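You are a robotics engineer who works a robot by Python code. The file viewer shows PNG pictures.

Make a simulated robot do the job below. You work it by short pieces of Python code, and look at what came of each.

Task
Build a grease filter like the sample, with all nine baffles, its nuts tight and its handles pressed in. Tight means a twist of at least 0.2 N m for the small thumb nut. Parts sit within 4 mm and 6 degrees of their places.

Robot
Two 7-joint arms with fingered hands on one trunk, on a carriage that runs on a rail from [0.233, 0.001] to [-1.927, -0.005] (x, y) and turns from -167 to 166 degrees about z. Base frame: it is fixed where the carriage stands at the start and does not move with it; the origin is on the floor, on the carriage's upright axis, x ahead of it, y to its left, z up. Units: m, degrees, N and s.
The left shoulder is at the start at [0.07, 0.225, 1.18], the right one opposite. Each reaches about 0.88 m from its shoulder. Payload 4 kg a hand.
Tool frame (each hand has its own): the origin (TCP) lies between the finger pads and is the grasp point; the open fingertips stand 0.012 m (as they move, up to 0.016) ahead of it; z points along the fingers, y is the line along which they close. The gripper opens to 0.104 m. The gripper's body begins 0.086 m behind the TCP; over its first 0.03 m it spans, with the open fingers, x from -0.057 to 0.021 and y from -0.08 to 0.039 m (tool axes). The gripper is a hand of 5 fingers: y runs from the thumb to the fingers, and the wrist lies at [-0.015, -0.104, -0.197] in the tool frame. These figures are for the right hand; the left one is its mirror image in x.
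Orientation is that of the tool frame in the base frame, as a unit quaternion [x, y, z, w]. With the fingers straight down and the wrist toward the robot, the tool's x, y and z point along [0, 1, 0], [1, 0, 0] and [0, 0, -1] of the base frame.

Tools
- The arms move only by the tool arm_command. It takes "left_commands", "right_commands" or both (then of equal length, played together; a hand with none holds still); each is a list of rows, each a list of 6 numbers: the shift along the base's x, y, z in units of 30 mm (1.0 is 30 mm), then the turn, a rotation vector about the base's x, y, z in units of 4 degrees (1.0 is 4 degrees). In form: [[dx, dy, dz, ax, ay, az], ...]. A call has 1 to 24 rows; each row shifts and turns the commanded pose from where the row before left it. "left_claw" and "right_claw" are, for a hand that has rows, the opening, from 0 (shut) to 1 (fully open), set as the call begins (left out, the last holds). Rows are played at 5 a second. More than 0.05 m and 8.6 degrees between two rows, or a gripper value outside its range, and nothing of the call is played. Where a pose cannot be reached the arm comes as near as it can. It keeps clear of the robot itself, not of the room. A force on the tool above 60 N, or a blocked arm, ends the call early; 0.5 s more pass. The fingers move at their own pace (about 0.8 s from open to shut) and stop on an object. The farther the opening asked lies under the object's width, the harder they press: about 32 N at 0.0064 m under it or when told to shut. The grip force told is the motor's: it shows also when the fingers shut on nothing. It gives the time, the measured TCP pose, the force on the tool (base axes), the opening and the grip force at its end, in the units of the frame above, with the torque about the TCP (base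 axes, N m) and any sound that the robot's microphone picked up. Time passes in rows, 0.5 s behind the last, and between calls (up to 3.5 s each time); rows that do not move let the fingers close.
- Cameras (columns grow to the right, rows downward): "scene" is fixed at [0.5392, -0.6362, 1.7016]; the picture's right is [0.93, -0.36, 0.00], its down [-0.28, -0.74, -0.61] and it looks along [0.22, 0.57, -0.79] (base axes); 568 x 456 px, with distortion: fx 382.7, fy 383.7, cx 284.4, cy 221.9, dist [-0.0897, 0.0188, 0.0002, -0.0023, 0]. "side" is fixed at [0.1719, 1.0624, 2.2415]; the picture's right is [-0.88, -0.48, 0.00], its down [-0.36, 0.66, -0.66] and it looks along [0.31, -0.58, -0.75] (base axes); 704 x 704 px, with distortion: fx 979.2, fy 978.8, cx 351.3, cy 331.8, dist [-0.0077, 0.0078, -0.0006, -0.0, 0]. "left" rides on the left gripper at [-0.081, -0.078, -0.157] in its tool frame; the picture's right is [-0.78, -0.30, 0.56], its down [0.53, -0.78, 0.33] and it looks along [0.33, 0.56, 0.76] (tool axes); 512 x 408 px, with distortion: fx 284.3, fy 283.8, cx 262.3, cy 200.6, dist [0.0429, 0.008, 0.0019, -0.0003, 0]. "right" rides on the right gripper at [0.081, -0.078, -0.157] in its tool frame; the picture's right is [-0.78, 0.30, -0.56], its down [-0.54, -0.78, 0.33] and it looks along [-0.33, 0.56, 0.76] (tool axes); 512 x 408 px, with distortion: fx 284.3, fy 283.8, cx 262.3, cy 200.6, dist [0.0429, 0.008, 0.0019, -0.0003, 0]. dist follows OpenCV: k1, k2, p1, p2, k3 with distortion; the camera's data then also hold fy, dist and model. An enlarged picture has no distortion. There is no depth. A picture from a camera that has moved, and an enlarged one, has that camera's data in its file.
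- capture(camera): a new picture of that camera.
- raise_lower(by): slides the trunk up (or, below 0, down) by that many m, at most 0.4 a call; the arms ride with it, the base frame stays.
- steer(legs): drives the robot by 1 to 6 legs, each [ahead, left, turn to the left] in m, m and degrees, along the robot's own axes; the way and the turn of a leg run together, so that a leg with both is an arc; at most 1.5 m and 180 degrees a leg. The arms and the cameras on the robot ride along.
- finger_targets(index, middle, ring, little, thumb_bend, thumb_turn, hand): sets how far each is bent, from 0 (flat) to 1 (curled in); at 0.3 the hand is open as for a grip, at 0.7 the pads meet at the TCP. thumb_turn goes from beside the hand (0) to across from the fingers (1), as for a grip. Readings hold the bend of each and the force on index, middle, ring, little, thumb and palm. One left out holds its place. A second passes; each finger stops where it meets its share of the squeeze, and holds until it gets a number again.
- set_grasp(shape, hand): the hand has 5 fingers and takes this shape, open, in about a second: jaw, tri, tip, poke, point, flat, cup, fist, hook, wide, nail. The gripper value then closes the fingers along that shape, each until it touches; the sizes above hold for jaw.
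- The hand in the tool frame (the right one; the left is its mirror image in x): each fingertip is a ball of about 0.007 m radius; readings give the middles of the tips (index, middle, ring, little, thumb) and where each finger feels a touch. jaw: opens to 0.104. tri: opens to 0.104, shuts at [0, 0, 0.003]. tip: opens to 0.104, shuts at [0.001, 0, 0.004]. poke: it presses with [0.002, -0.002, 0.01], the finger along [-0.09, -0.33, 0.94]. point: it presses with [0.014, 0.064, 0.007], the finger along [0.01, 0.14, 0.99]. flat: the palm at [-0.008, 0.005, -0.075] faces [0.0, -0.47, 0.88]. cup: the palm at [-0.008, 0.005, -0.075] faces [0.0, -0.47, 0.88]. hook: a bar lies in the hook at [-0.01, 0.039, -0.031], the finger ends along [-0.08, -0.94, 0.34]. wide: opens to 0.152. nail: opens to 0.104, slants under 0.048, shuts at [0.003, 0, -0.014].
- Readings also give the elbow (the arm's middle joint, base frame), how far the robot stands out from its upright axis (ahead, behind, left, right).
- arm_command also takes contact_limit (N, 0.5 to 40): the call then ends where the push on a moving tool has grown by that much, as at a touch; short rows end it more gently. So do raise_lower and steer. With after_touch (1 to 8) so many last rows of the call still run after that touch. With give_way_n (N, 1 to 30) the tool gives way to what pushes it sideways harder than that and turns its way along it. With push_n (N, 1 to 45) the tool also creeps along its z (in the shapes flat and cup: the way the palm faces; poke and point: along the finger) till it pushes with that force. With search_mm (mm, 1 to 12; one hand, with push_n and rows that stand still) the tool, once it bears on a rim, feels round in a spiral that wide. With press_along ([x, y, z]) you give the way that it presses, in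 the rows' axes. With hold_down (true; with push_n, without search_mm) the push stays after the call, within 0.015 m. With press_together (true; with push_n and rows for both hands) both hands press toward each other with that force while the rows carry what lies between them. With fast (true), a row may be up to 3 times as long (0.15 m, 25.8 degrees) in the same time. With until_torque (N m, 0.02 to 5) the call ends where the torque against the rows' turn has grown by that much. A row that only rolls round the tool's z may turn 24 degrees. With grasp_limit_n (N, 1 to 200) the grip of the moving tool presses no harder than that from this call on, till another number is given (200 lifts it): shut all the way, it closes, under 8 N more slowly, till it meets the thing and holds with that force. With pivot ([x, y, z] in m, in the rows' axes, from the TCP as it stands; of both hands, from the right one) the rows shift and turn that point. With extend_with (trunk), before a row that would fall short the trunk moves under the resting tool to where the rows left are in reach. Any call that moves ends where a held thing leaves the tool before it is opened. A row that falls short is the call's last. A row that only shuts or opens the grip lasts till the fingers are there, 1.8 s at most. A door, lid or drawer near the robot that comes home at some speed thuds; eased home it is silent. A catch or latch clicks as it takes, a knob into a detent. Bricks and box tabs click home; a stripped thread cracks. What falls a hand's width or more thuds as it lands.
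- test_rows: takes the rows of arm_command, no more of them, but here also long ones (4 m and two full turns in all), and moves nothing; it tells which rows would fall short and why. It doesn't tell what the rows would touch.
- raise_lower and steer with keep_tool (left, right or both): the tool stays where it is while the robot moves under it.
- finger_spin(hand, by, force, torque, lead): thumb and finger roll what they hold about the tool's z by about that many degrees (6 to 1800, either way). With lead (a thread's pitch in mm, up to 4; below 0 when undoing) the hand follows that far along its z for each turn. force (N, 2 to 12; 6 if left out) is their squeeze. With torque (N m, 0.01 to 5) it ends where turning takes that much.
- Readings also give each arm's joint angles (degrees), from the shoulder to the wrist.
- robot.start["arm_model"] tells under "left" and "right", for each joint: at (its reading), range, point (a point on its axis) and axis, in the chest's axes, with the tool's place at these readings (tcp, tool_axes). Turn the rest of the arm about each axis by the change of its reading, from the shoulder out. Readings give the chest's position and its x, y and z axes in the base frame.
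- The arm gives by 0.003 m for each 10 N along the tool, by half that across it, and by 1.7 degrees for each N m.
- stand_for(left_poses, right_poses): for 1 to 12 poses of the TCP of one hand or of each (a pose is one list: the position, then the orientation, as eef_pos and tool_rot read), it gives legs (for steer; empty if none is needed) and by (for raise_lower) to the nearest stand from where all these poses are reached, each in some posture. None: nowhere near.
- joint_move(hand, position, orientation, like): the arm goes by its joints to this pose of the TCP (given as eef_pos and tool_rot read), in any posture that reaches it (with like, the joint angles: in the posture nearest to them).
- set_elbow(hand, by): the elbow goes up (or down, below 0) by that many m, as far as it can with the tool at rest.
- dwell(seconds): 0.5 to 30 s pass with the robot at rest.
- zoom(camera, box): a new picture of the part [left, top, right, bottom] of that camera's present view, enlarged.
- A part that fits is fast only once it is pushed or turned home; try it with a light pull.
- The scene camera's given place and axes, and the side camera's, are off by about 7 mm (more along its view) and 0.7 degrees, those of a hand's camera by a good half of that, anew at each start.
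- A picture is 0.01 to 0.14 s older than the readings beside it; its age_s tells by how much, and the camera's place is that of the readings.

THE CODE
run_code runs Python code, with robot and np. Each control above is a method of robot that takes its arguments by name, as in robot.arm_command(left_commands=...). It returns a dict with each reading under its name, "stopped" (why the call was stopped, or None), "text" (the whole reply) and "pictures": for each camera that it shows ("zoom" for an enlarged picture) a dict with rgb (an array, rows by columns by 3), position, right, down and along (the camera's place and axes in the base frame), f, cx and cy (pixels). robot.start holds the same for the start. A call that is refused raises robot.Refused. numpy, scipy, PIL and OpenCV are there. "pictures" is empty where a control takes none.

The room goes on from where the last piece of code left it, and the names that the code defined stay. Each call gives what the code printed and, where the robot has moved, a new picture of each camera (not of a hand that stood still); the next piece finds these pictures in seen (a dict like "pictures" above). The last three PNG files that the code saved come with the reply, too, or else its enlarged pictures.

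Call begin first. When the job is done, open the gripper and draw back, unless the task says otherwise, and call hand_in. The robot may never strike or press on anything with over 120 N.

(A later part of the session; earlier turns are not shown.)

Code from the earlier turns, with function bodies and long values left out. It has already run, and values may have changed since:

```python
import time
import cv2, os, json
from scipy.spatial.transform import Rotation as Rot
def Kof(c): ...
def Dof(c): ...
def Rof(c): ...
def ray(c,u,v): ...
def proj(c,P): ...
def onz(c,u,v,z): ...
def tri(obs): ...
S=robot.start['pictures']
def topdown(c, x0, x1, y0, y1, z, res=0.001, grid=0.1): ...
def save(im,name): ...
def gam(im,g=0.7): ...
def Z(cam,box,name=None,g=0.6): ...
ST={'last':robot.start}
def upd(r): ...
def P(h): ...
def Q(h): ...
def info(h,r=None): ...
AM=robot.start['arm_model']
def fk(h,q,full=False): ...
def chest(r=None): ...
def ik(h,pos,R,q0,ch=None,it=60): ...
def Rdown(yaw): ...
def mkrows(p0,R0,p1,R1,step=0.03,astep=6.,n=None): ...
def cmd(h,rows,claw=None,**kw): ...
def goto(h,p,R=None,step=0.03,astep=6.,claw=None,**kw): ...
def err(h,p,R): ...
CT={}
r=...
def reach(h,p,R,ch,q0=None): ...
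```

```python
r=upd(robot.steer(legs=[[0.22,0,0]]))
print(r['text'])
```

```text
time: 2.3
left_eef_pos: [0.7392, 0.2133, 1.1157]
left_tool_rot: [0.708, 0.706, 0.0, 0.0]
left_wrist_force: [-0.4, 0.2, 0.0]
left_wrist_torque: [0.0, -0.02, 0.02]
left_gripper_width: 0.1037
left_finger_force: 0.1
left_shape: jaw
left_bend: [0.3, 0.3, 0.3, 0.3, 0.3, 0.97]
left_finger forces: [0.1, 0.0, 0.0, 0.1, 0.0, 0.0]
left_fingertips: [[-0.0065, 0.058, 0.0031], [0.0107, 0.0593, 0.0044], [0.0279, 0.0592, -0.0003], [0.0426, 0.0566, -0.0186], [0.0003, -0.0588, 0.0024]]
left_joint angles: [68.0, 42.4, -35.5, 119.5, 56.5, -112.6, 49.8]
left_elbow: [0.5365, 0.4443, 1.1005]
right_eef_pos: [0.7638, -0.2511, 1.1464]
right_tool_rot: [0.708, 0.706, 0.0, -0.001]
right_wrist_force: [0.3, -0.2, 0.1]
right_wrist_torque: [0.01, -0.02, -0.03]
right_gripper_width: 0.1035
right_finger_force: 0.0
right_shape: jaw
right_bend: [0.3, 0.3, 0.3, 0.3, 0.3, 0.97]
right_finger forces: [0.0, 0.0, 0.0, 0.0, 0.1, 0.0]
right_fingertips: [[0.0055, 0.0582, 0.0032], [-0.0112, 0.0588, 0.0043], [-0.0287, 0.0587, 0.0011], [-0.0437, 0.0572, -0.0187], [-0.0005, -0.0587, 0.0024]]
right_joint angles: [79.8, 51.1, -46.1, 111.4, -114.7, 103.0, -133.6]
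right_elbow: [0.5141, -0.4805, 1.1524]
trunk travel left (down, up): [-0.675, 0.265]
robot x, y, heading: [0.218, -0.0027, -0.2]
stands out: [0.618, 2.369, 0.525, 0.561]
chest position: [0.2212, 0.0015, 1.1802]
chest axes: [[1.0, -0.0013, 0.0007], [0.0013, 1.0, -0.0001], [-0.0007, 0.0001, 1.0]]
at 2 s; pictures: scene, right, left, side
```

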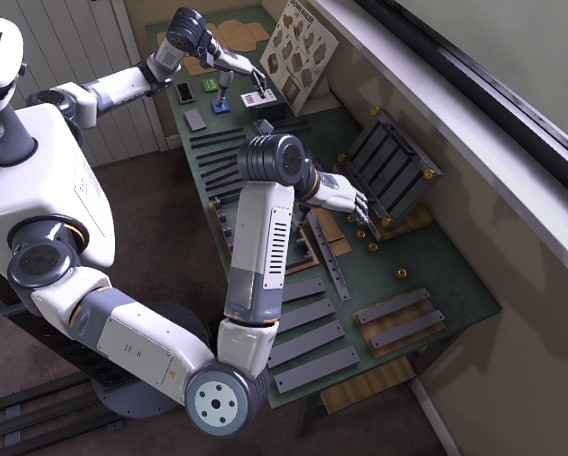

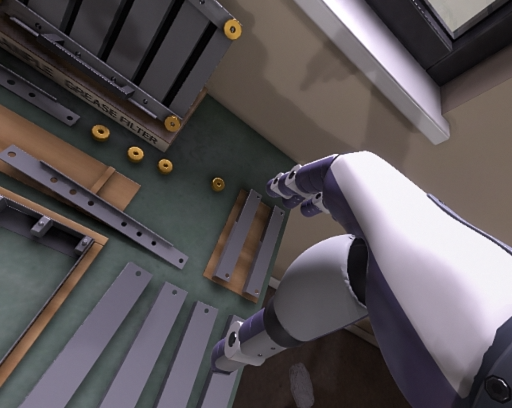

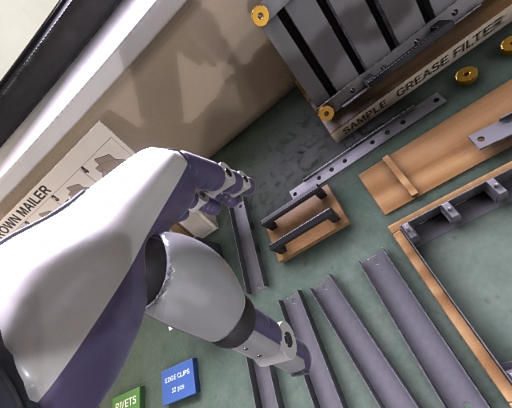

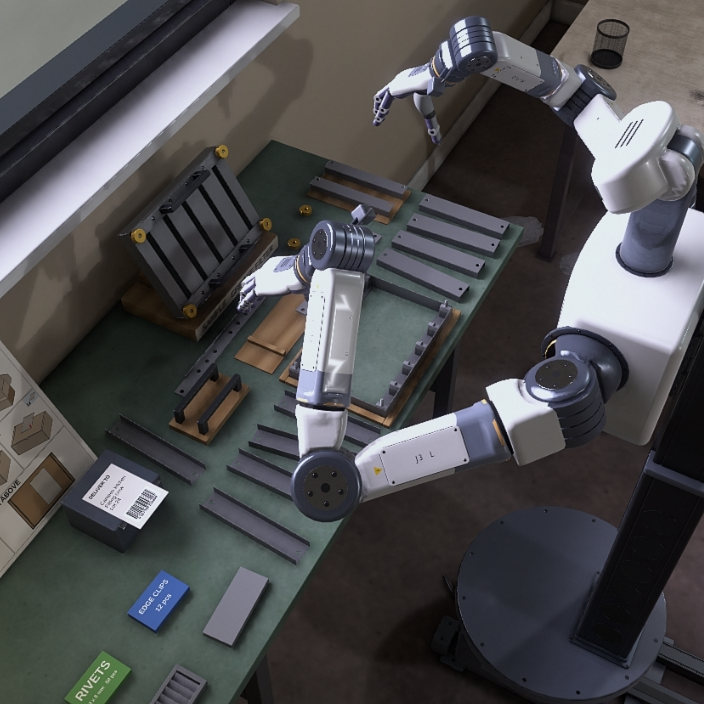

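```python
VIEWS=[]
def snap(h):
    r=robot.capture(camera=h); c=r['pictures'][h]; c['hand']=h; c['tcp']=P(h); c['tq']=Q(h); VIEWS.append(c); return c
def zoomat(h,p,half,name=None,g=0.7,c=None):
    c=c or robot.capture(camera=h)['pictures'][h]
    uv=proj(c,p)[0]; d=np.linalg.norm(np.array(p)-c['position']); s=half/d*c['f']
    H,W=c['rgb'].shape[:2]; sx=s*W/H
    b=[uv[0]-sx,uv[1]-s,uv[0]+sx,uv[1]+s]
    b=[max(0,b[0]),max(0,b[1]),min(W,b[2]),min(H,b[3])]
    z=Z(h,np.round(b),name,g); z['hand']=h; return z
goto('left',[0.70,0.30,1.03],Rdown(0)); print(err('left',[0.70,0.30,1.03],Rdown(0))); info('left')
goto('right',[0.68,-0.13,1.0],Rdown(0)); print(err('right',[0.68,-0.13,1.0],Rdown(0))); info('right')
for h in ('left','right'):
    c=snap(h); Rt=Q(h).as_matrix(); print(Rt.T@(c['position']-P(h)))
print(robot.capture(camera='right').keys())
```

```text
(array([ 1.1, -1.4,  0.3]), array([ 0.    ,  0.    , -0.1621]))
left t 3.8 pos [0.7011 0.2986 1.0303] F [-0.4, -0.2, -1.7] T [0.0, -0.01, -0.02] w 0.1037 gf 0.1 J [49.9, 69.8, -34.5, 129.2, 61.8, -87.2, 48.1] stop None
(array([-0.8,  2.8, -0.1]), array([ 0.    ,  0.    , -0.1621]))
right t 5.7 pos [ 0.6792 -0.1272  0.9999] F [-0.4, 1.1, 0.9] T [-0.01, -0.02, 0.0] w 0.1038 gf 0.2 J [68.4, 42.9, -63.2, 133.9, -131.7, 103.3, -104.4] stop None
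[-0.0805 -0.0775 -0.1576]
[ 0.0814 -0.0763 -0.158 ]
dict_keys(['stopped', 'text', 'taken', 'pictures'])
at 6 s; pictures: scene, right, left, side
```

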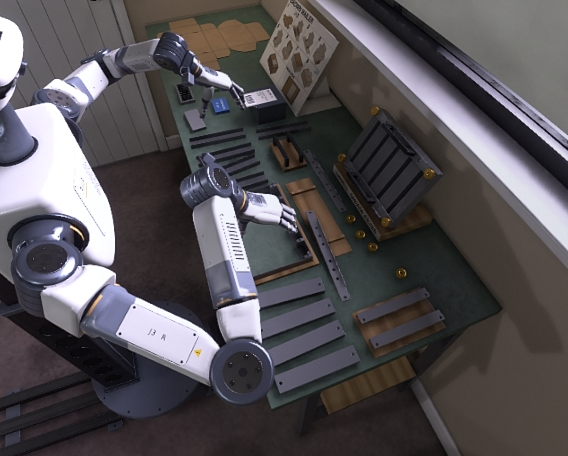

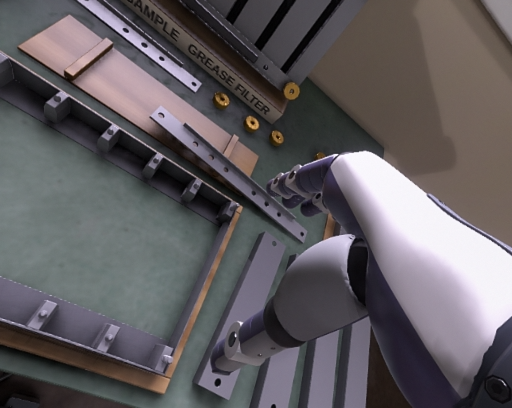

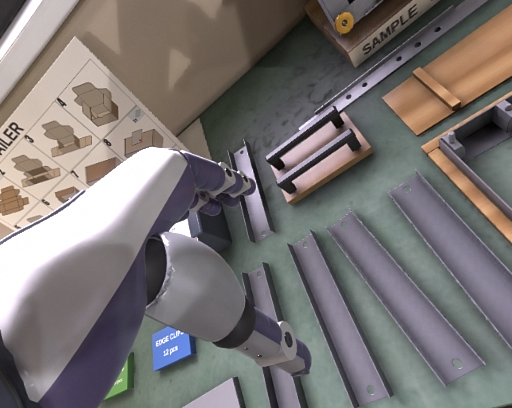

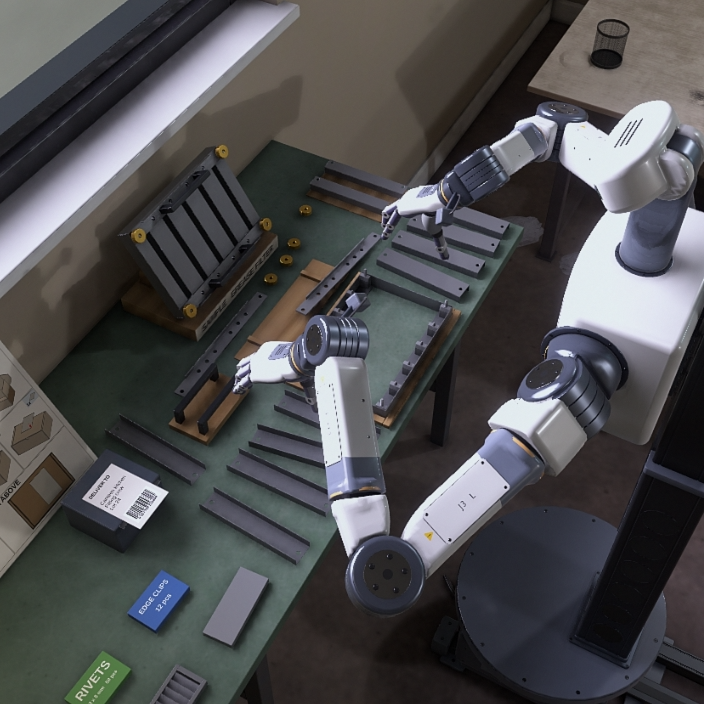

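```python
NOM={'right':np.array([0.081,-0.078,-0.157]),'left':np.array([-0.081,-0.078,-0.157])}
h='right'; tot=np.zeros(3); L=[]
for d in [(0,0,0),(0,0,0),(0,10,0),(0,10,0),(0,10,0),(0,10,0),(0,0,10),(0,0,10),(-10,0,0),(-10,0,0),(0,0,0)]:
    r=cmd(h,[[d[0]/30,d[1]/30,d[2]/30,0,0,0]]); tot+=np.array(d)/1000
    c=r['pictures'][h]; c2=robot.capture(camera=h)['pictures'][h]
    print(r['time'],d,P(h)-tot,c['position']-tot,c2['position']-tot,c['along'],r[h+'_tool_rot'])
```

```text
Traceback (most recent call last):
  File "code11", line 6, in <module>
    c=r['pictures'][h]; c2=robot.capture(camera=h)['pictures'][h]
      ~~~~~~~~~~~~~^^^
KeyError: 'right'
at 6 s; pictures: scene, side
```

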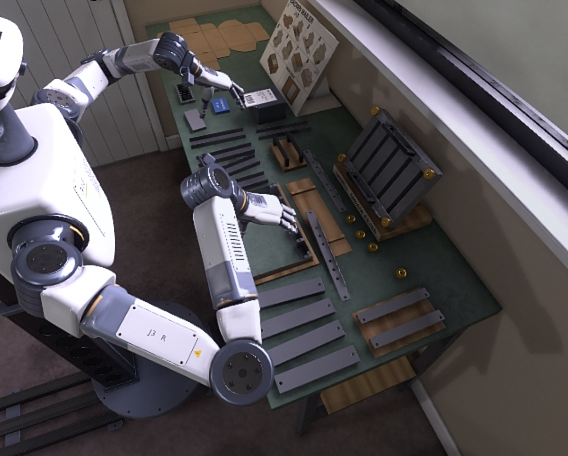

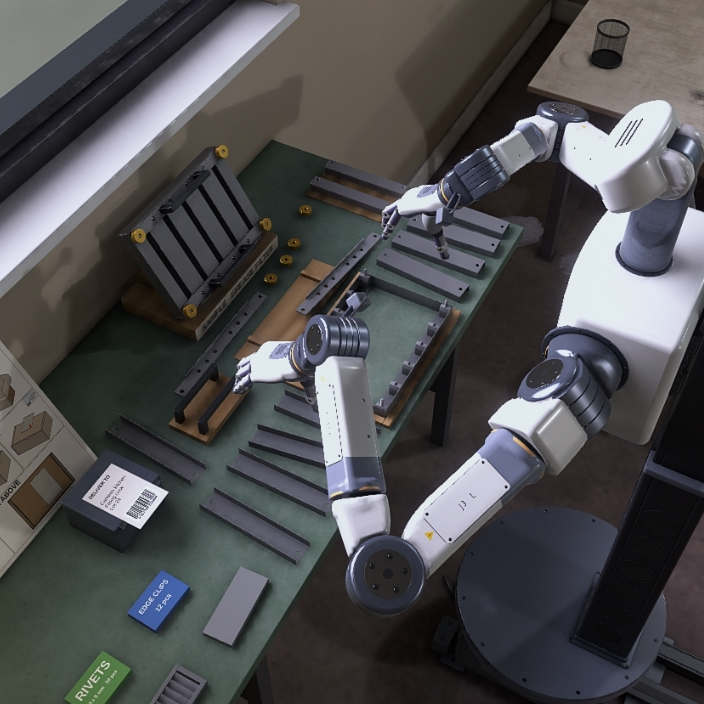

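```python
h='right'; tot=np.zeros(3); L=[]
for d in [(0,0,0),(0,10,0),(0,10,0),(0,10,0),(0,10,0),(0,0,10),(0,0,10),(-10,0,0),(-10,0,0),(0,0,0)]:
    r=cmd(h,[[d[0]/30,d[1]/30,d[2]/30,0,0,0]]); tot+=np.array(d)/1000
    c=robot.capture(camera=h)['pictures'][h]
    cc,Rc=chest()
    print(r['time'],d,P(h)-tot,c['position']-tot,c['along'],r[h+'_tool_rot'],fk(h,r[h+'_joint angles'])[0]-tot,cc)
```

```text
6.3 (0, 0, 0) [ 0.6794 -0.1276  1.    ] [ 0.6033 -0.0461  1.1582] [ 0.5551 -0.3361 -0.7609] [0.708, 0.706, 0.0, -0.001] [ 0.4586 -0.1281 -0.181 ] [0.2226 0.0012 1.1824]
6.9 (0, 10, 0) [ 0.6788 -0.1279  0.9994] [ 0.6023 -0.0463  1.1577] [ 0.5557 -0.3362 -0.7604] [0.708, 0.706, -0.001, 0.0] [ 0.458  -0.1287 -0.1786] [0.2218 0.0015 1.1788]
7.5 (0, 10, 0) [ 0.68   -0.1283  0.9999] [ 0.6029 -0.0466  1.157 ] [ 0.5562 -0.3356 -0.7603] [0.707, 0.707, -0.001, 0.0] [ 0.4579 -0.1287 -0.179 ] [0.2205 0.0009 1.1787]
8.3 (0, 10, 0) [ 0.6795 -0.129   1.0011] [ 0.6019 -0.0466  1.1585] [ 0.5553 -0.3357 -0.761 ] [0.708, 0.706, 0.0, -0.001] [ 0.4575 -0.1283 -0.1765] [0.2216 0.0013 1.1779]
8.9 (0, 10, 0) [ 0.68   -0.1287  1.0003] [ 0.6025 -0.0467  1.1582] [ 0.5562 -0.3367 -0.7598] [0.708, 0.706, 0.0, -0.001] [ 0.4573 -0.1283 -0.1785] [0.2214 0.0011 1.1789]
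9.6 (0, 0, 10) [ 0.6807 -0.1288  1.0002] [ 0.6037 -0.0461  1.1572] [ 0.5547 -0.335  -0.7616] [0.708, 0.706, 0.0, -0.001] [ 0.4586 -0.1289 -0.1801] [0.2214 0.0004 1.1802]
10.3 (0, 0, 10) [ 0.6805 -0.1281  1.0007] [ 0.6023 -0.0451  1.1561] [ 0.5561 -0.3346 -0.7608] [0.707, 0.707, 0.0, -0.001] [ 0.4581 -0.1286 -0.1774] [0.2226 0.0016 1.1778]
11.0 (-10, 0, 0) [ 0.6804 -0.1288  1.0006] [ 0.6019 -0.0478  1.1566] [ 0.5572 -0.3349 -0.7599] [0.708, 0.706, 0.0, 0.0] [ 0.4583 -0.1289 -0.1818] [0.2214 0.001  1.1814]
11.6 (-10, 0, 0) [ 0.6802 -0.1287  1.0002] [ 0.602  -0.0471  1.1572] [ 0.556  -0.3345 -0.7608] [0.708, 0.706, 0.0, 0.0] [ 0.458  -0.129  -0.1839] [0.2212 0.0013 1.1832]
11.9 (0, 0, 0) [ 0.6806 -0.1288  1.0001] [ 0.6034 -0.0481  1.1571] [ 0.5552 -0.3355 -0.761 ] [0.708, 0.706, 0.0, -0.001] [ 0.4581 -0.1292 -0.1841] [0.2215 0.0013 1.1831]
at 12 s; pictures: scene, right, side
```

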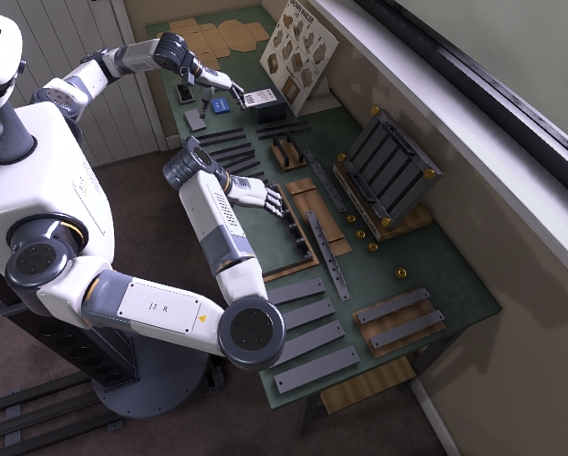

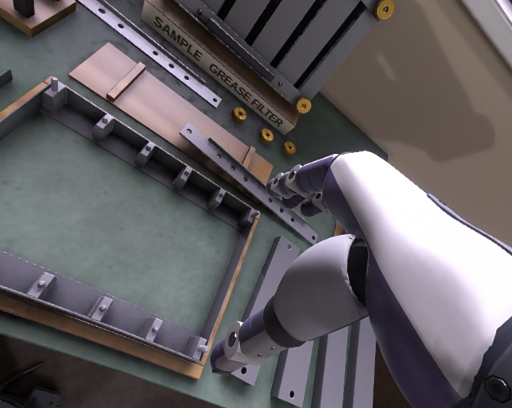

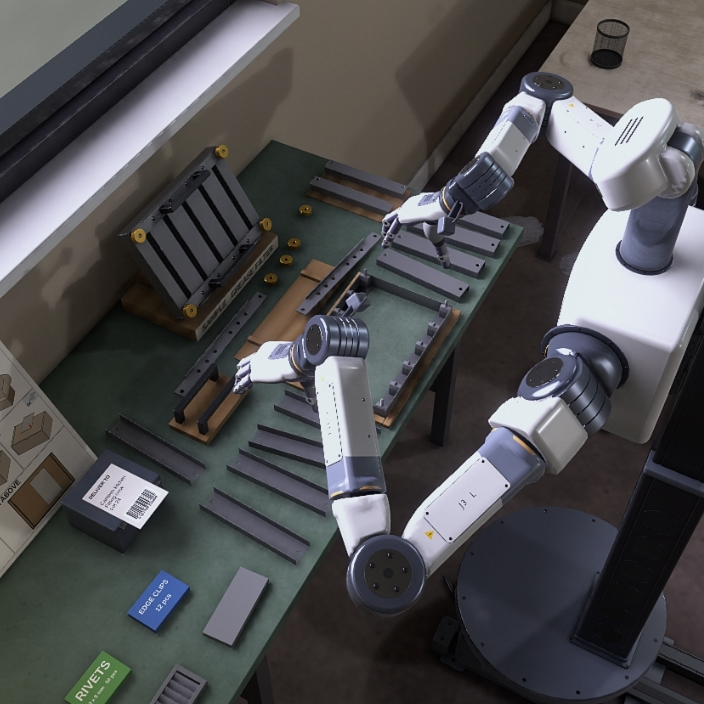

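```python
c1=Z('right',[90,275,220,380],'a.png',0.8)
c2=Z('right',[30,65,160,170],'b.png',0.6)
c3=Z('right',[155,140,285,245],'c.png',0.6)
```

```text
at 12 s; pictures: a.png, b.png, c.png
```

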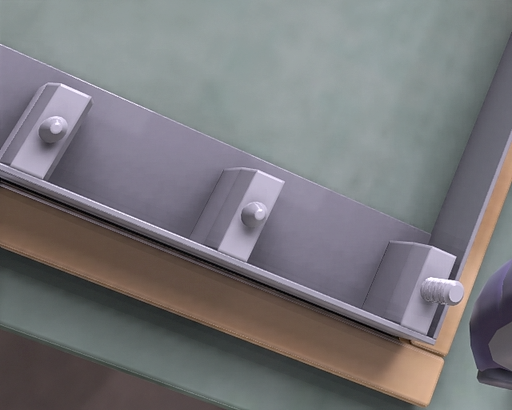

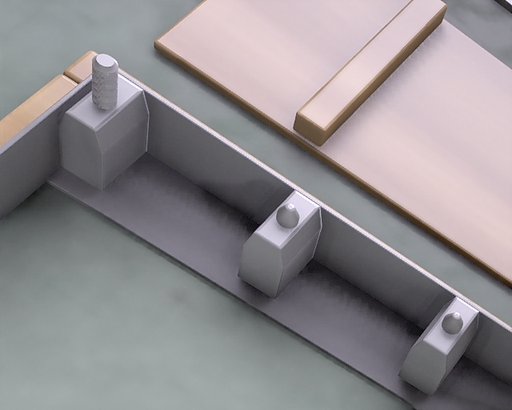

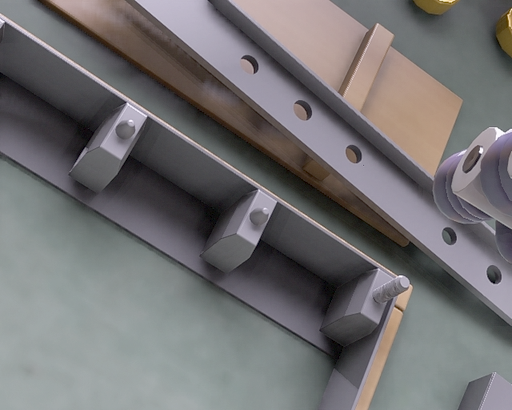

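```python
def mosaic(cam,box=None,k=4.0):
    c=robot.capture(camera=cam)['pictures'][cam]; H,W=c['rgb'].shape[:2]
    box=box or [0,0,W,H]
    tw,th=W/k,H/k
    nx=max(1,int(np.ceil((box[2]-box[0]-tw)/(tw*0.9)))+1); ny=max(1,int(np.ceil((box[3]-box[1]-th)/(th*0.9)))+1)
    xs=np.linspace(box[0],box[2]-tw,nx) if nx>1 else [np.clip((box[0]+box[2]-tw)/2,0,W-tw)]
    ys=np.linspace(box[1],box[3]-th,ny) if ny>1 else [np.clip((box[1]+box[3]-th)/2,0,H-th)]
    T=[robot.zoom(camera=cam,box=[int(round(x)),int(round(y)),int(round(x+tw)),int(round(y+th))])['pictures']['zoom'] for y in ys for x in xs]
    f=c['f']*k
    ex=np.array([[-t['cx']/t['f'],-t['cy']/t['f'],(t['rgb'].shape[1]-1-t['cx'])/t['f'],(t['rgb'].shape[0]-1-t['cy'])/t['f']] for t in T])
    x0,y0=ex[:,0].min(),ex[:,1].min(); x1,y1=ex[:,2].max(),ex[:,3].max()
    Wm,Hm=int((x1-x0)*f)+1,int((y1-y0)*f)+1; cx,cy=-x0*f,-y0*f
    acc=np.zeros((Hm,Wm,3),np.float32); ww=np.zeros((Hm,Wm),np.float32)
    for t in T:
        s=f/t['f']; M=np.array([[s,0,cx-s*t['cx']],[0,s,cy-s*t['cy']]]); h_,w_=t['rgb'].shape[:2]
        w=np.outer(np.minimum(np.arange(h_),np.arange(h_)[::-1]),np.minimum(np.arange(w_),np.arange(w_)[::-1])).astype(np.float32)
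        wi=cv2.warpAffine(w,M,(Wm,Hm)); acc+=cv2.warpAffine(t['rgb'].astype(np.float32),M,(Wm,Hm),flags=cv2.INTER_CUBIC,borderMode=cv2.BORDER_REPLICATE)*wi[...,None]; ww+=wi
    m={a:np.array(T[0][a]) for a in ('position','right','down','along')}
    m.update(rgb=np.clip(acc/np.maximum(ww,1e-6)[...,None],0,255).astype(np.uint8),f=f,cx=cx,cy=cy,cam=cam,n=len(T))
    if cam in ('left','right'):
        m['read']={a:ST['last'][a] for a in (cam+'_eef_pos',cam+'_tool_rot',cam+'_joint angles','chest position','chest axes')}
    return m
t0=time.time()
M={}
M['r0']=mosaic('right',[0,0,340,408]); print(time.time()-t0,M['r0']['n'],M['r0']['rgb'].shape)
M['l0']=mosaic('left',[200,0,512,408]); print(time.time()-t0)
save(gam(topdown(M['r0'],0.57,1.05,-0.36,0.28,0.828,0.0005)),'a.png')
save(gam(topdown(M['l0'],0.57,1.08,0.0,0.5,0.828,0.0005)),'b.png')
```

```text
16.750491619110107 15 (1607, 1325, 3)
30.89067506790161
at 12 s; pictures: a.png, b.png
```

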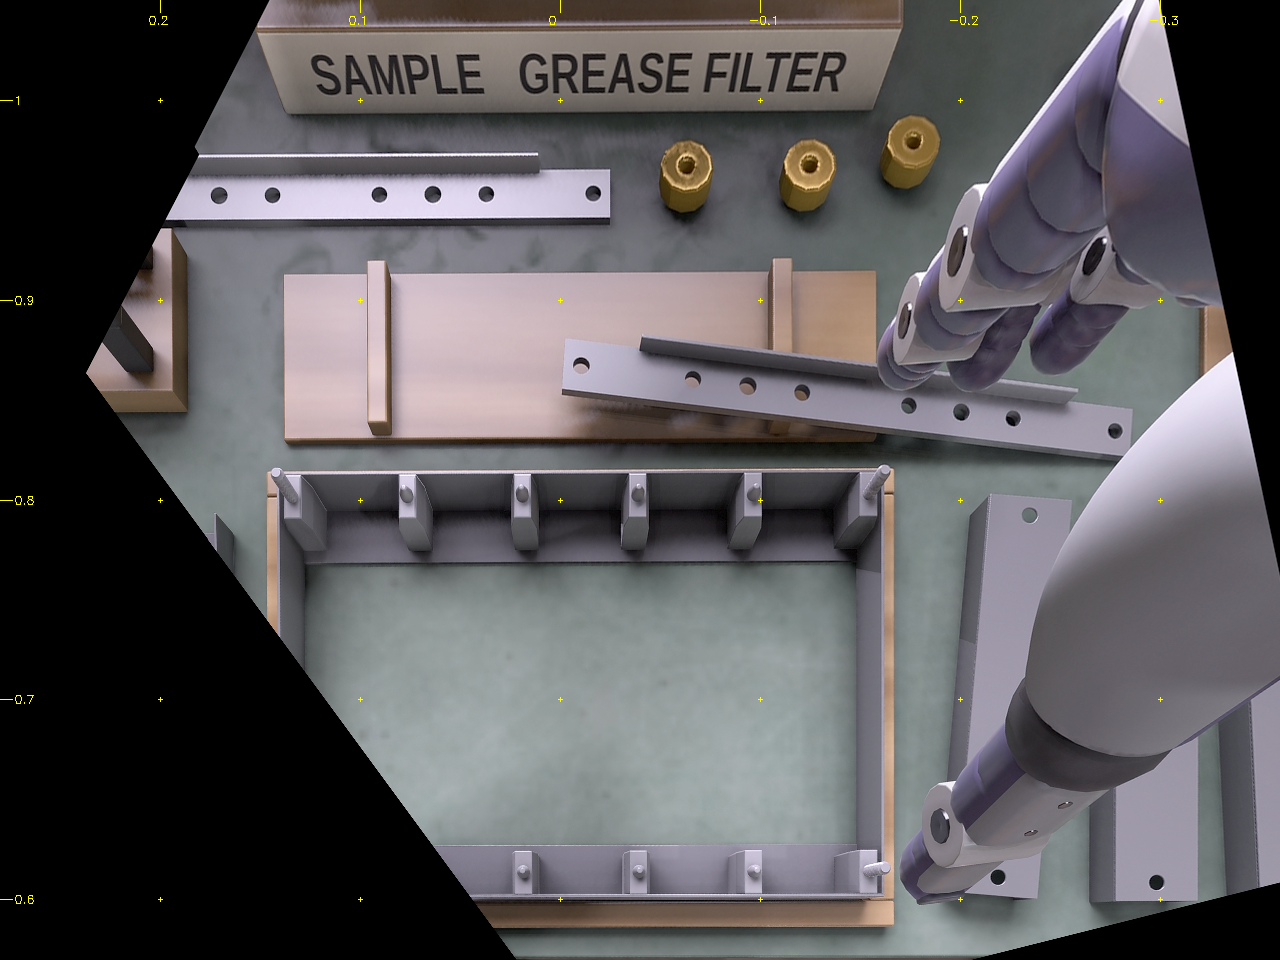

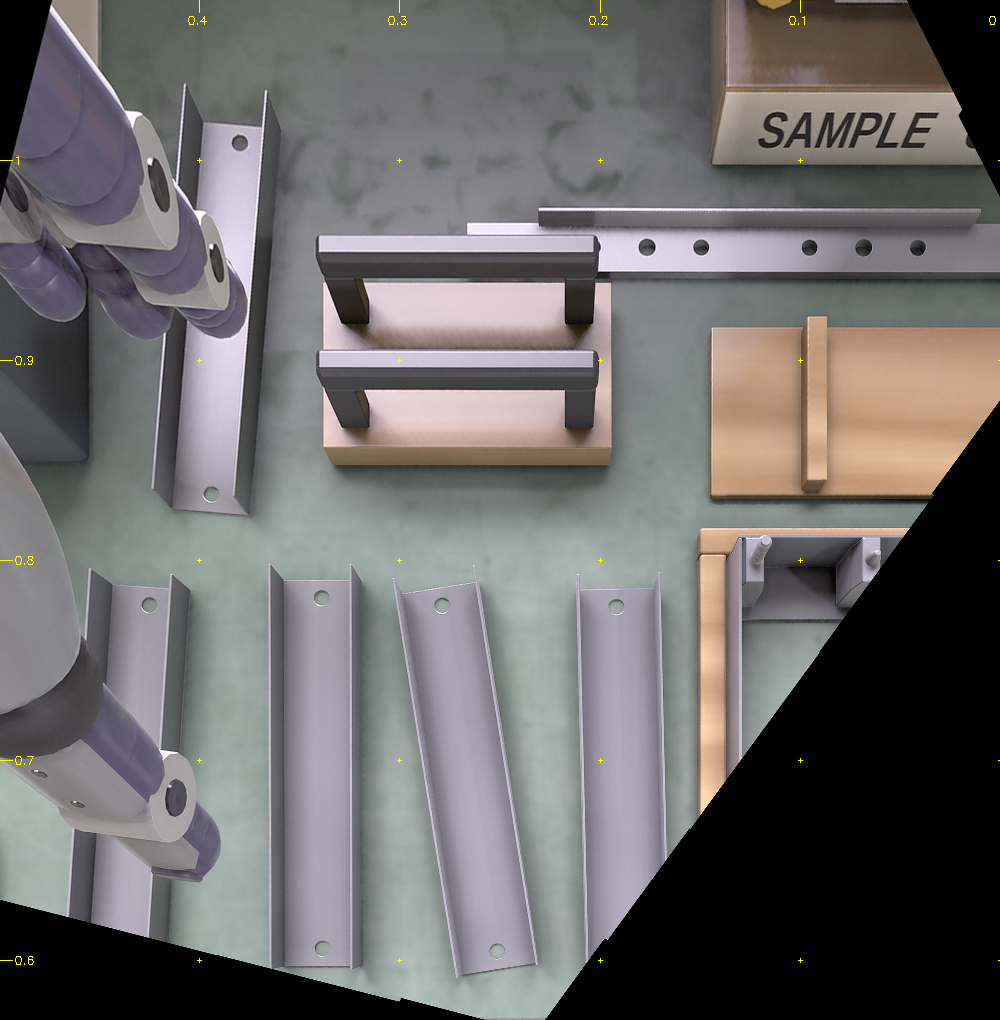

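```python
CAMR={'right':np.array([[-0.7755,0.2957,-0.5578],[-0.5350,-0.7768,0.3322],[-0.3350,0.5560,0.7607]])}
CP={}
def est(h,r=None):
    r=r or ST['last']; return np.array(r[h+'_eef_pos'],float),Rot.from_quat(r[h+'_tool_rot'])
def resync(h): CP[h]=list(est(h))
def cmd(h,rows,claw=None,**kw):
    a={h+'_commands':[list(map(float,x)) for x in rows]}
    if claw is not None: a[h+'_claw']=float(claw)
    r=upd(robot.arm_command(**a,**kw))
    p,R=CP[h]
    for x in rows: p=p+np.array(x[:3])*0.03; R=Rot.from_rotvec(np.radians(np.array(x[3:])*4))*R
    CP[h]=[p,R]
    if r['stopped'] or any(k in kw for k in('push_n','give_way_n','search_mm','pivot')): resync(h)
    return r
def test(h,p,R):
    rows=mkrows(CP[h][0],CP[h][1],p,R,n=12)
    return robot.test_rows(**{h+'_commands':rows})
def goto(h,p=None,R=None,step=0.03,astep=6.,claw=None,**kw):
    R=R if R is not None else CP[h][1]; p=CP[h][0] if p is None else np.array(p,float)
    rows=mkrows(CP[h][0],CP[h][1],p,R,step,astep)
    for i in range(0,len(rows),24):
        r=cmd(h,rows[i:i+24],claw,**kw)
        if r['stopped']: print('STOPPED',r['stopped']); break
    if not r['stopped'] and not kw:
        e,a=err(h,p,R)
        if np.linalg.norm(e)>4 or np.linalg.norm(a)>1.5: print('  goto off by',e.round(1),a.round(2))
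    return r
resync('left'); CP['right']=[np.array([0.66,-0.0885,1.0202]),Rdown(-0.13)]
print(test('right',[0.75,-0.42,1.02],Rdown(0)))
print(test('right',[0.72,-0.15,1.02],Rdown(-90)))
print(test('right',[0.72,-0.15,1.02],Rdown(80)))
print(test('left',[0.72,0.15,1.02],Rdown(-90)))
print(test('left',[0.72,0.15,1.02],Rdown(90)))
```

```text
{'stopped': None, 'text': 'every row is in reach\nright fingertips at the last pose, as now bent (base frame): [[0.808, -0.414, 1.018], [0.809, -0.431, 1.017], [0.809, -0.448, 1.021], [0.807, -0.463, 1.04], [0.691, -0.421, 1.019]]', 'every row is in reach': '', 'right fingertips at the last pose, as now bent (base frame)': [[0.808, -0.414, 1.018], [0.809, -0.431, 1.017], [0.809, -0.448, 1.021], [0.807, -0.463, 1.04], [0.691, -0.421, 1.019]], 'pictures': {}}
{'stopped': None, 'text': 'every row is in reach\nright fingertips at the last pose, as now bent (base frame): [[0.726, -0.208, 1.018], [0.709, -0.209, 1.017], [0.692, -0.21, 1.021], [0.677, -0.208, 1.04], [0.72, -0.091, 1.019]]', 'every row is in reach': '', 'right fingertips at the last pose, as now bent (base frame)': [[0.726, -0.208, 1.018], [0.709, -0.209, 1.017], [0.692, -0.21, 1.021], [0.677, -0.208, 1.04], [0.72, -0.091, 1.019]], 'pictures': {}}
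{'stopped': None, 'text': 'right hand would fall short: row 9, 10, 11, 12 (row 9: joint 7 at its end (1 is at the shoulder); short by 0.004 m and 4.0 degrees; another posture of the arm reaches the last pose; with extend_with the robot looks for a place from which the rows are in reach)\nright fingertips at the last pose, as now bent (base frame): [[0.724, -0.092, 1.018], [0.741, -0.094, 1.017], [0.757, -0.097, 1.021], [0.772, -0.102, 1.04], [0.71, -0.209, 1.019]]', 'right hand would fall short': 'row 9, 10, 11, 12 (row 9: joint 7 at its end (1 is at the shoulder); short by 0.004 m and 4.0 degrees; another posture of the arm reaches the last pose; with extend_with the robot looks for a place from which the rows are in reach)', 'right fingertips at the last pose, as now bent (base frame)': [[0.724, -0.092, 1.018], [0.741, -0.094, 1.017], [0.757, -0.097, 1.021], [0.772, -0.102, 1.04], [0.71, -0.209, 1.019]], 'pictures': {}}
{'stopped': None, 'text': 'every row is in reach\nleft fingertips at the last pose, as now bent (base frame): [[0.715, 0.091, 1.017], [0.732, 0.09, 1.016], [0.749, 0.089, 1.02], [0.764, 0.092, 1.039], [0.721, 0.208, 1.018]]', 'every row is in reach': '', 'left fingertips at the last pose, as now bent (base frame)': [[0.715, 0.091, 1.017], [0.732, 0.09, 1.016], [0.749, 0.089, 1.02], [0.764, 0.092, 1.039], [0.721, 0.208, 1.018]], 'pictures': {}}
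{'stopped': None, 'text': 'every row is in reach\nleft fingertips at the last pose, as now bent (base frame): [[0.727, 0.207, 1.017], [0.71, 0.208, 1.016], [0.693, 0.209, 1.02], [0.678, 0.206, 1.039], [0.721, 0.09, 1.018]]', 'every row is in reach': '', 'left fingertips at the last pose, as now bent (base frame)': [[0.727, 0.207, 1.017], [0.71, 0.208, 1.016], [0.693, 0.209, 1.02], [0.678, 0.206, 1.039], [0.721, 0.09, 1.018]], 'pictures': {}}
at 12 s; pictures: scene, side
```

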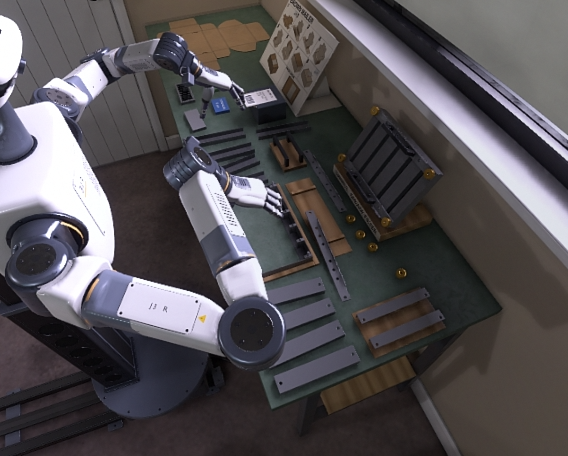

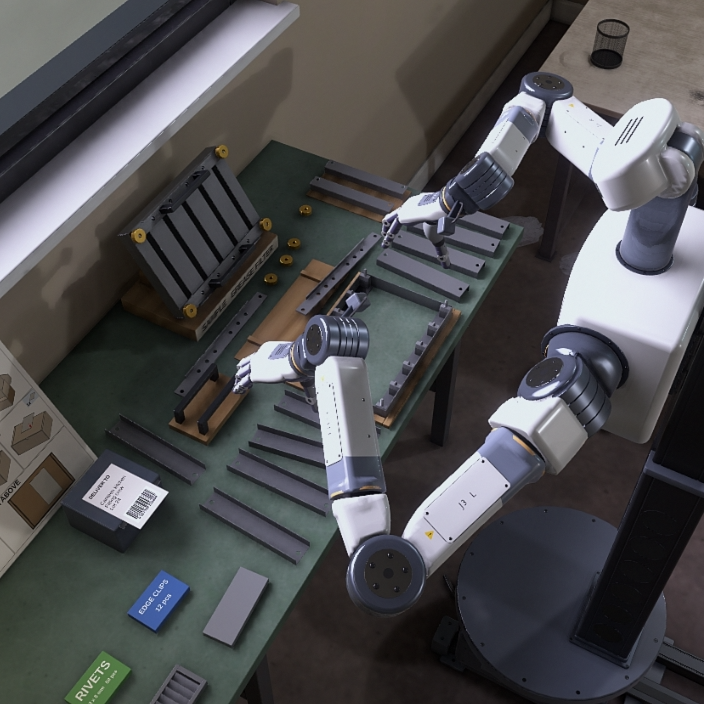

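```python
def view(name,h,p,R,k=4.0):
    t=test(h,p,R)
    if 'every row' not in t['text']: print(name,'skip',t['text'][:200]); return
    goto(h,p,R); cmd(h,[[0]*6]*2)
    M[name]=mosaic(h,[0,0,340,408] if h=='right' else [172,0,512,408],k); M[name]['cp']=[CP[h][0].copy(),CP[h][1]]; info(h)
goto('left',[0.66,0.42,1.06],Rdown(0))
view('r1','right',[0.72,-0.43,1.0],Rdown(0))
view('r2','right',[0.88,-0.40,1.0],Rdown(0))
view('r3','right',[0.80,-0.25,1.0],Rdown(-60))
view('r4','right',[0.66,-0.02,1.02],Rdown(-90))
save(gam(topdown(M['r1'],0.57,1.08,-0.5,-0.1,0.828,0.0005)),'a.png')
save(gam(topdown(M['r2'],0.72,1.1,-0.5,-0.1,0.828,0.0005)),'b.png')
save(gam(topdown(M['r4'],0.57,1.0,-0.3,0.28,0.828,0.0005)),'c.png')
```

```text
right t 16.8 pos [ 0.7202 -0.4321  1.0011] F [-0.1, -0.3, 1.0] T [-0.03, -0.04, 0.0] w 0.1038 gf 0.1 J [73.1, 88.8, -70.5, 114.0, -106.5, 59.4, -150.5] stop None
right t 19.0 pos [ 0.8822 -0.4014  1.0006] F [0.8, -0.4, -0.5] T [0.0, -0.01, 0.03] w 0.1038 gf 0.0 J [79.6, 60.5, -72.5, 82.9, -110.2, 63.3, -156.4] stop None
right t 22.1 pos [ 0.7988 -0.2509  0.9996] F [-0.4, 0.9, -0.1] T [0.01, 0.01, 0.02] w 0.1038 gf 0.0 J [88.2, 41.6, -85.2, 102.1, -124.5, 110.8, -67.2] stop None
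right t 25.1 pos [ 0.6591 -0.0212  1.0203] F [0.2, -1.0, 0.0] T [0.0, 0.0, 0.01] w 0.1038 gf 0.1 J [115.9, 1.5, -111.3, 96.5, -67.8, 105.6, -5.3] stop None
at 25 s; pictures: scene, right, left, side, a.png, b.png, c.png
```

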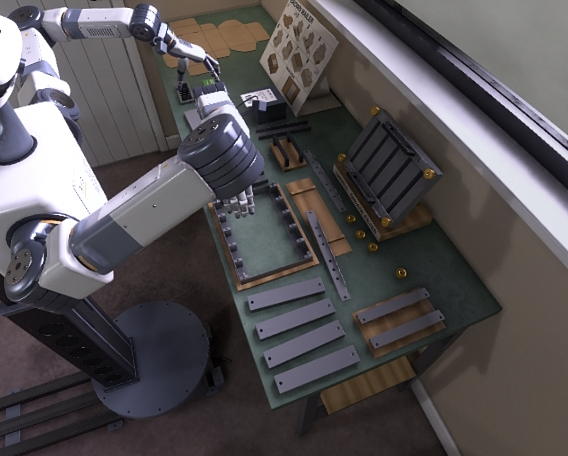

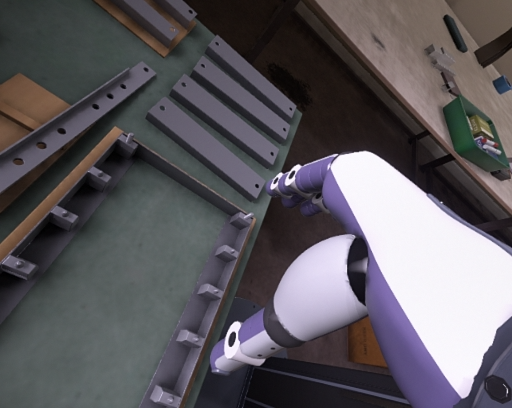

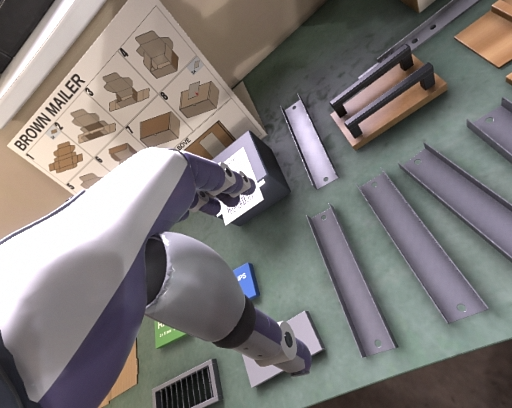

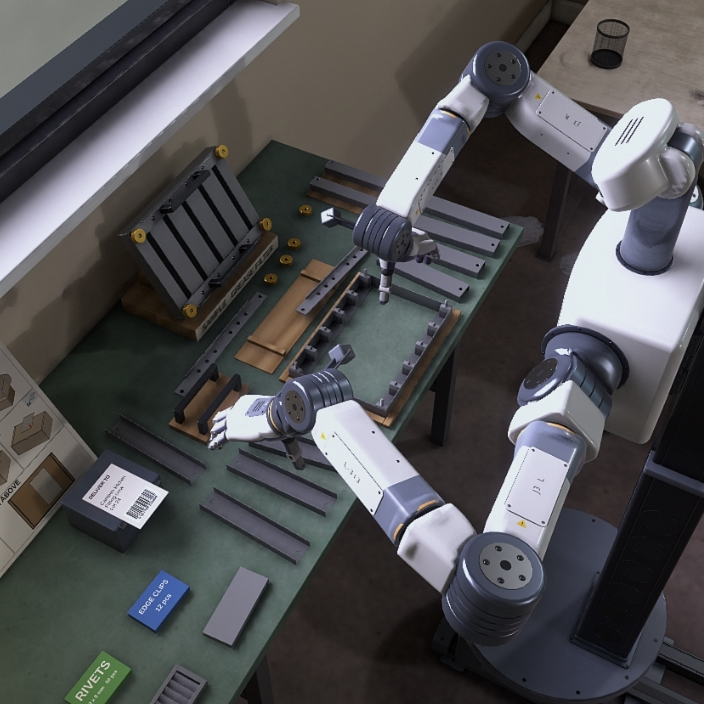

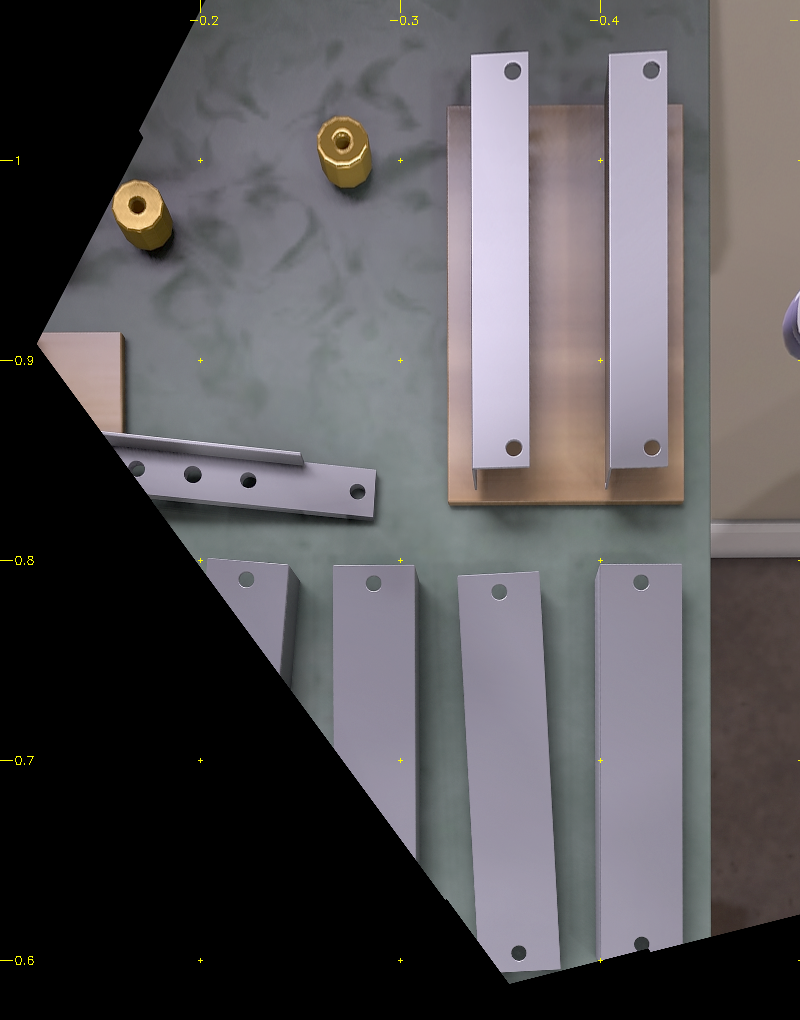

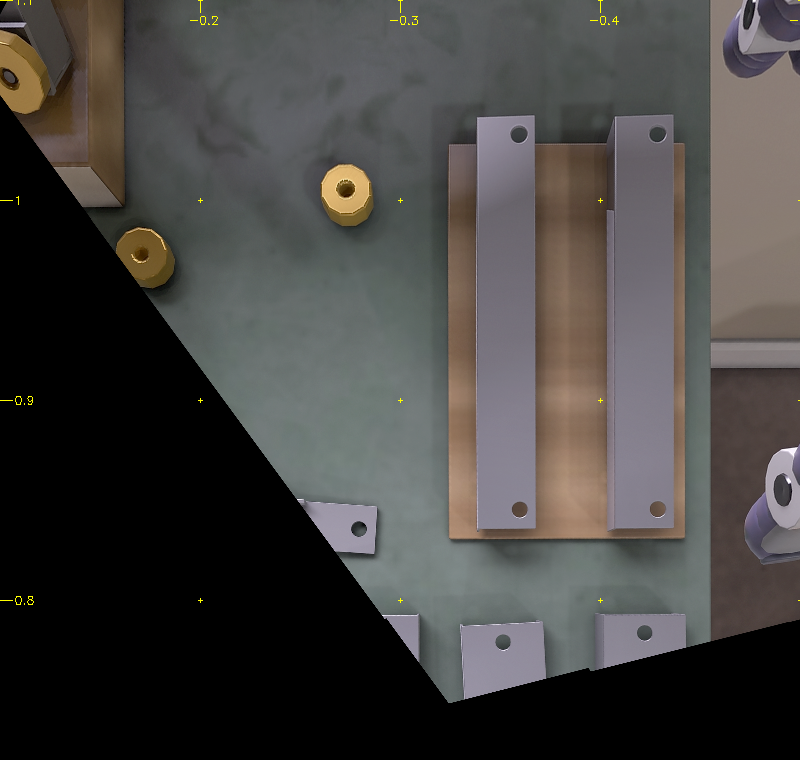

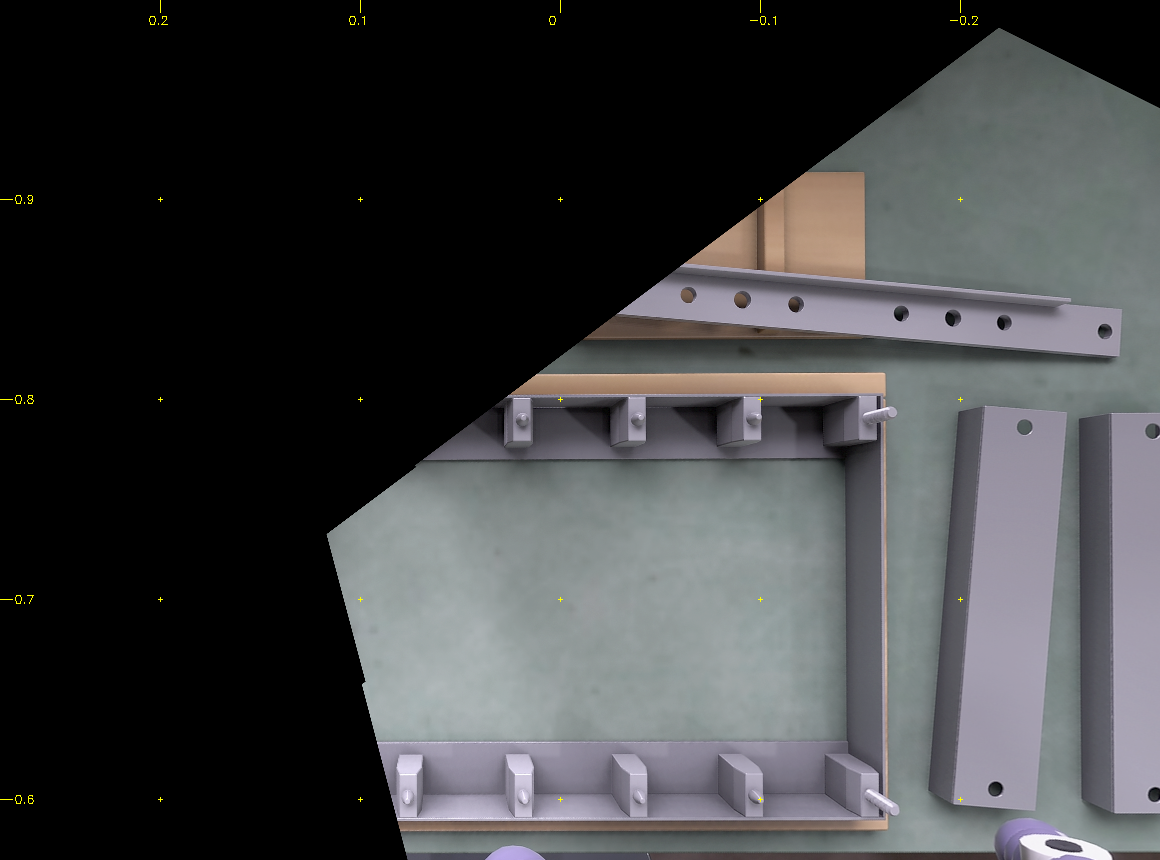

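```python
view('r5','right',[0.80,0.04,1.02],Rdown(-30))
view('r6','right',[0.62,-0.2,1.02],Rdown(-130))
goto('right',[0.55,-0.42,1.08],Rdown(-30))
view('l1','left',[0.74,0.44,1.02],Rdown(0))
view('l2','left',[0.66,0.08,1.02],Rdown(0))
view('l3','left',[0.78,0.10,1.02],Rdown(-90))
view('l4','left',[0.68,0.22,1.02],Rdown(90))
view('l5','left',[0.70,0.02,1.02],Rdown(70))
save(gam(topdown(M['l1'],0.57,1.08,0.1,0.55,0.828,0.0006)),'a.png')
save(gam(topdown(M['l3'],0.57,1.05,-0.3,0.4,0.828,0.0006)),'b.png')
```

```text
right t 28.2 pos [0.7987 0.0388 1.02  ] F [0.0, -0.9, -0.1] T [-0.04, 0.02, 0.02] w 0.1038 gf 0.0 J [113.1, 1.1, -112.5, 85.6, -99.6, 84.6, -67.0] stop None
right t 32.6 pos [ 0.6191 -0.1999  1.0199] F [-1.1, 0.0, -0.3] T [0.05, 0.0, -0.02] w 0.1038 gf 0.1 J [124.0, 29.3, -125.4, 112.0, -55.6, 100.4, 16.5] stop None
  goto off by [ 27.1  82.1 -22. ] [ -0.22   0.14 -37.4 ]
left t 37.2 pos [0.7413 0.44   1.0206] F [0.5, 1.3, 0.0] T [0.01, -0.01, 0.01] w 0.1037 gf 0.0 J [38.8, 82.2, -28.6, 109.4, 72.4, -68.1, 25.3] stop None
left t 40.9 pos [0.6599 0.0802 1.019 ] F [-0.5, -0.7, -0.1] T [-0.02, -0.01, 0.0] w 0.1037 gf 0.0 J [77.8, 34.6, -71.4, 133.9, 52.2, -107.1, 87.0] stop None
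left t 44.9 pos [0.7788 0.0978 1.0203] F [0.9, -0.4, -0.5] T [0.02, -0.01, 0.01] w 0.1037 gf 0.0 J [77.4, 36.6, -63.7, 87.7, 103.2, -80.0, -41.1] stop None
left t 52.5 pos [0.6798 0.2188 1.0202] F [0.6, -0.1, -0.5] T [0.01, -0.02, 0.04] w 0.1037 gf 0.1 J [112.6, 36.1, -109.4, 114.2, 94.0, -113.3, 162.7] stop None
left t 55.0 pos [0.7029 0.0193 1.0202] F [0.9, 0.6, 0.4] T [0.0, -0.01, -0.04] w 0.1037 gf 0.0 J [118.4, 2.1, -113.6, 96.2, 101.8, -100.9, 154.7] stop None
at 55 s; pictures: scene, right, left, side, a.png, b.png
```

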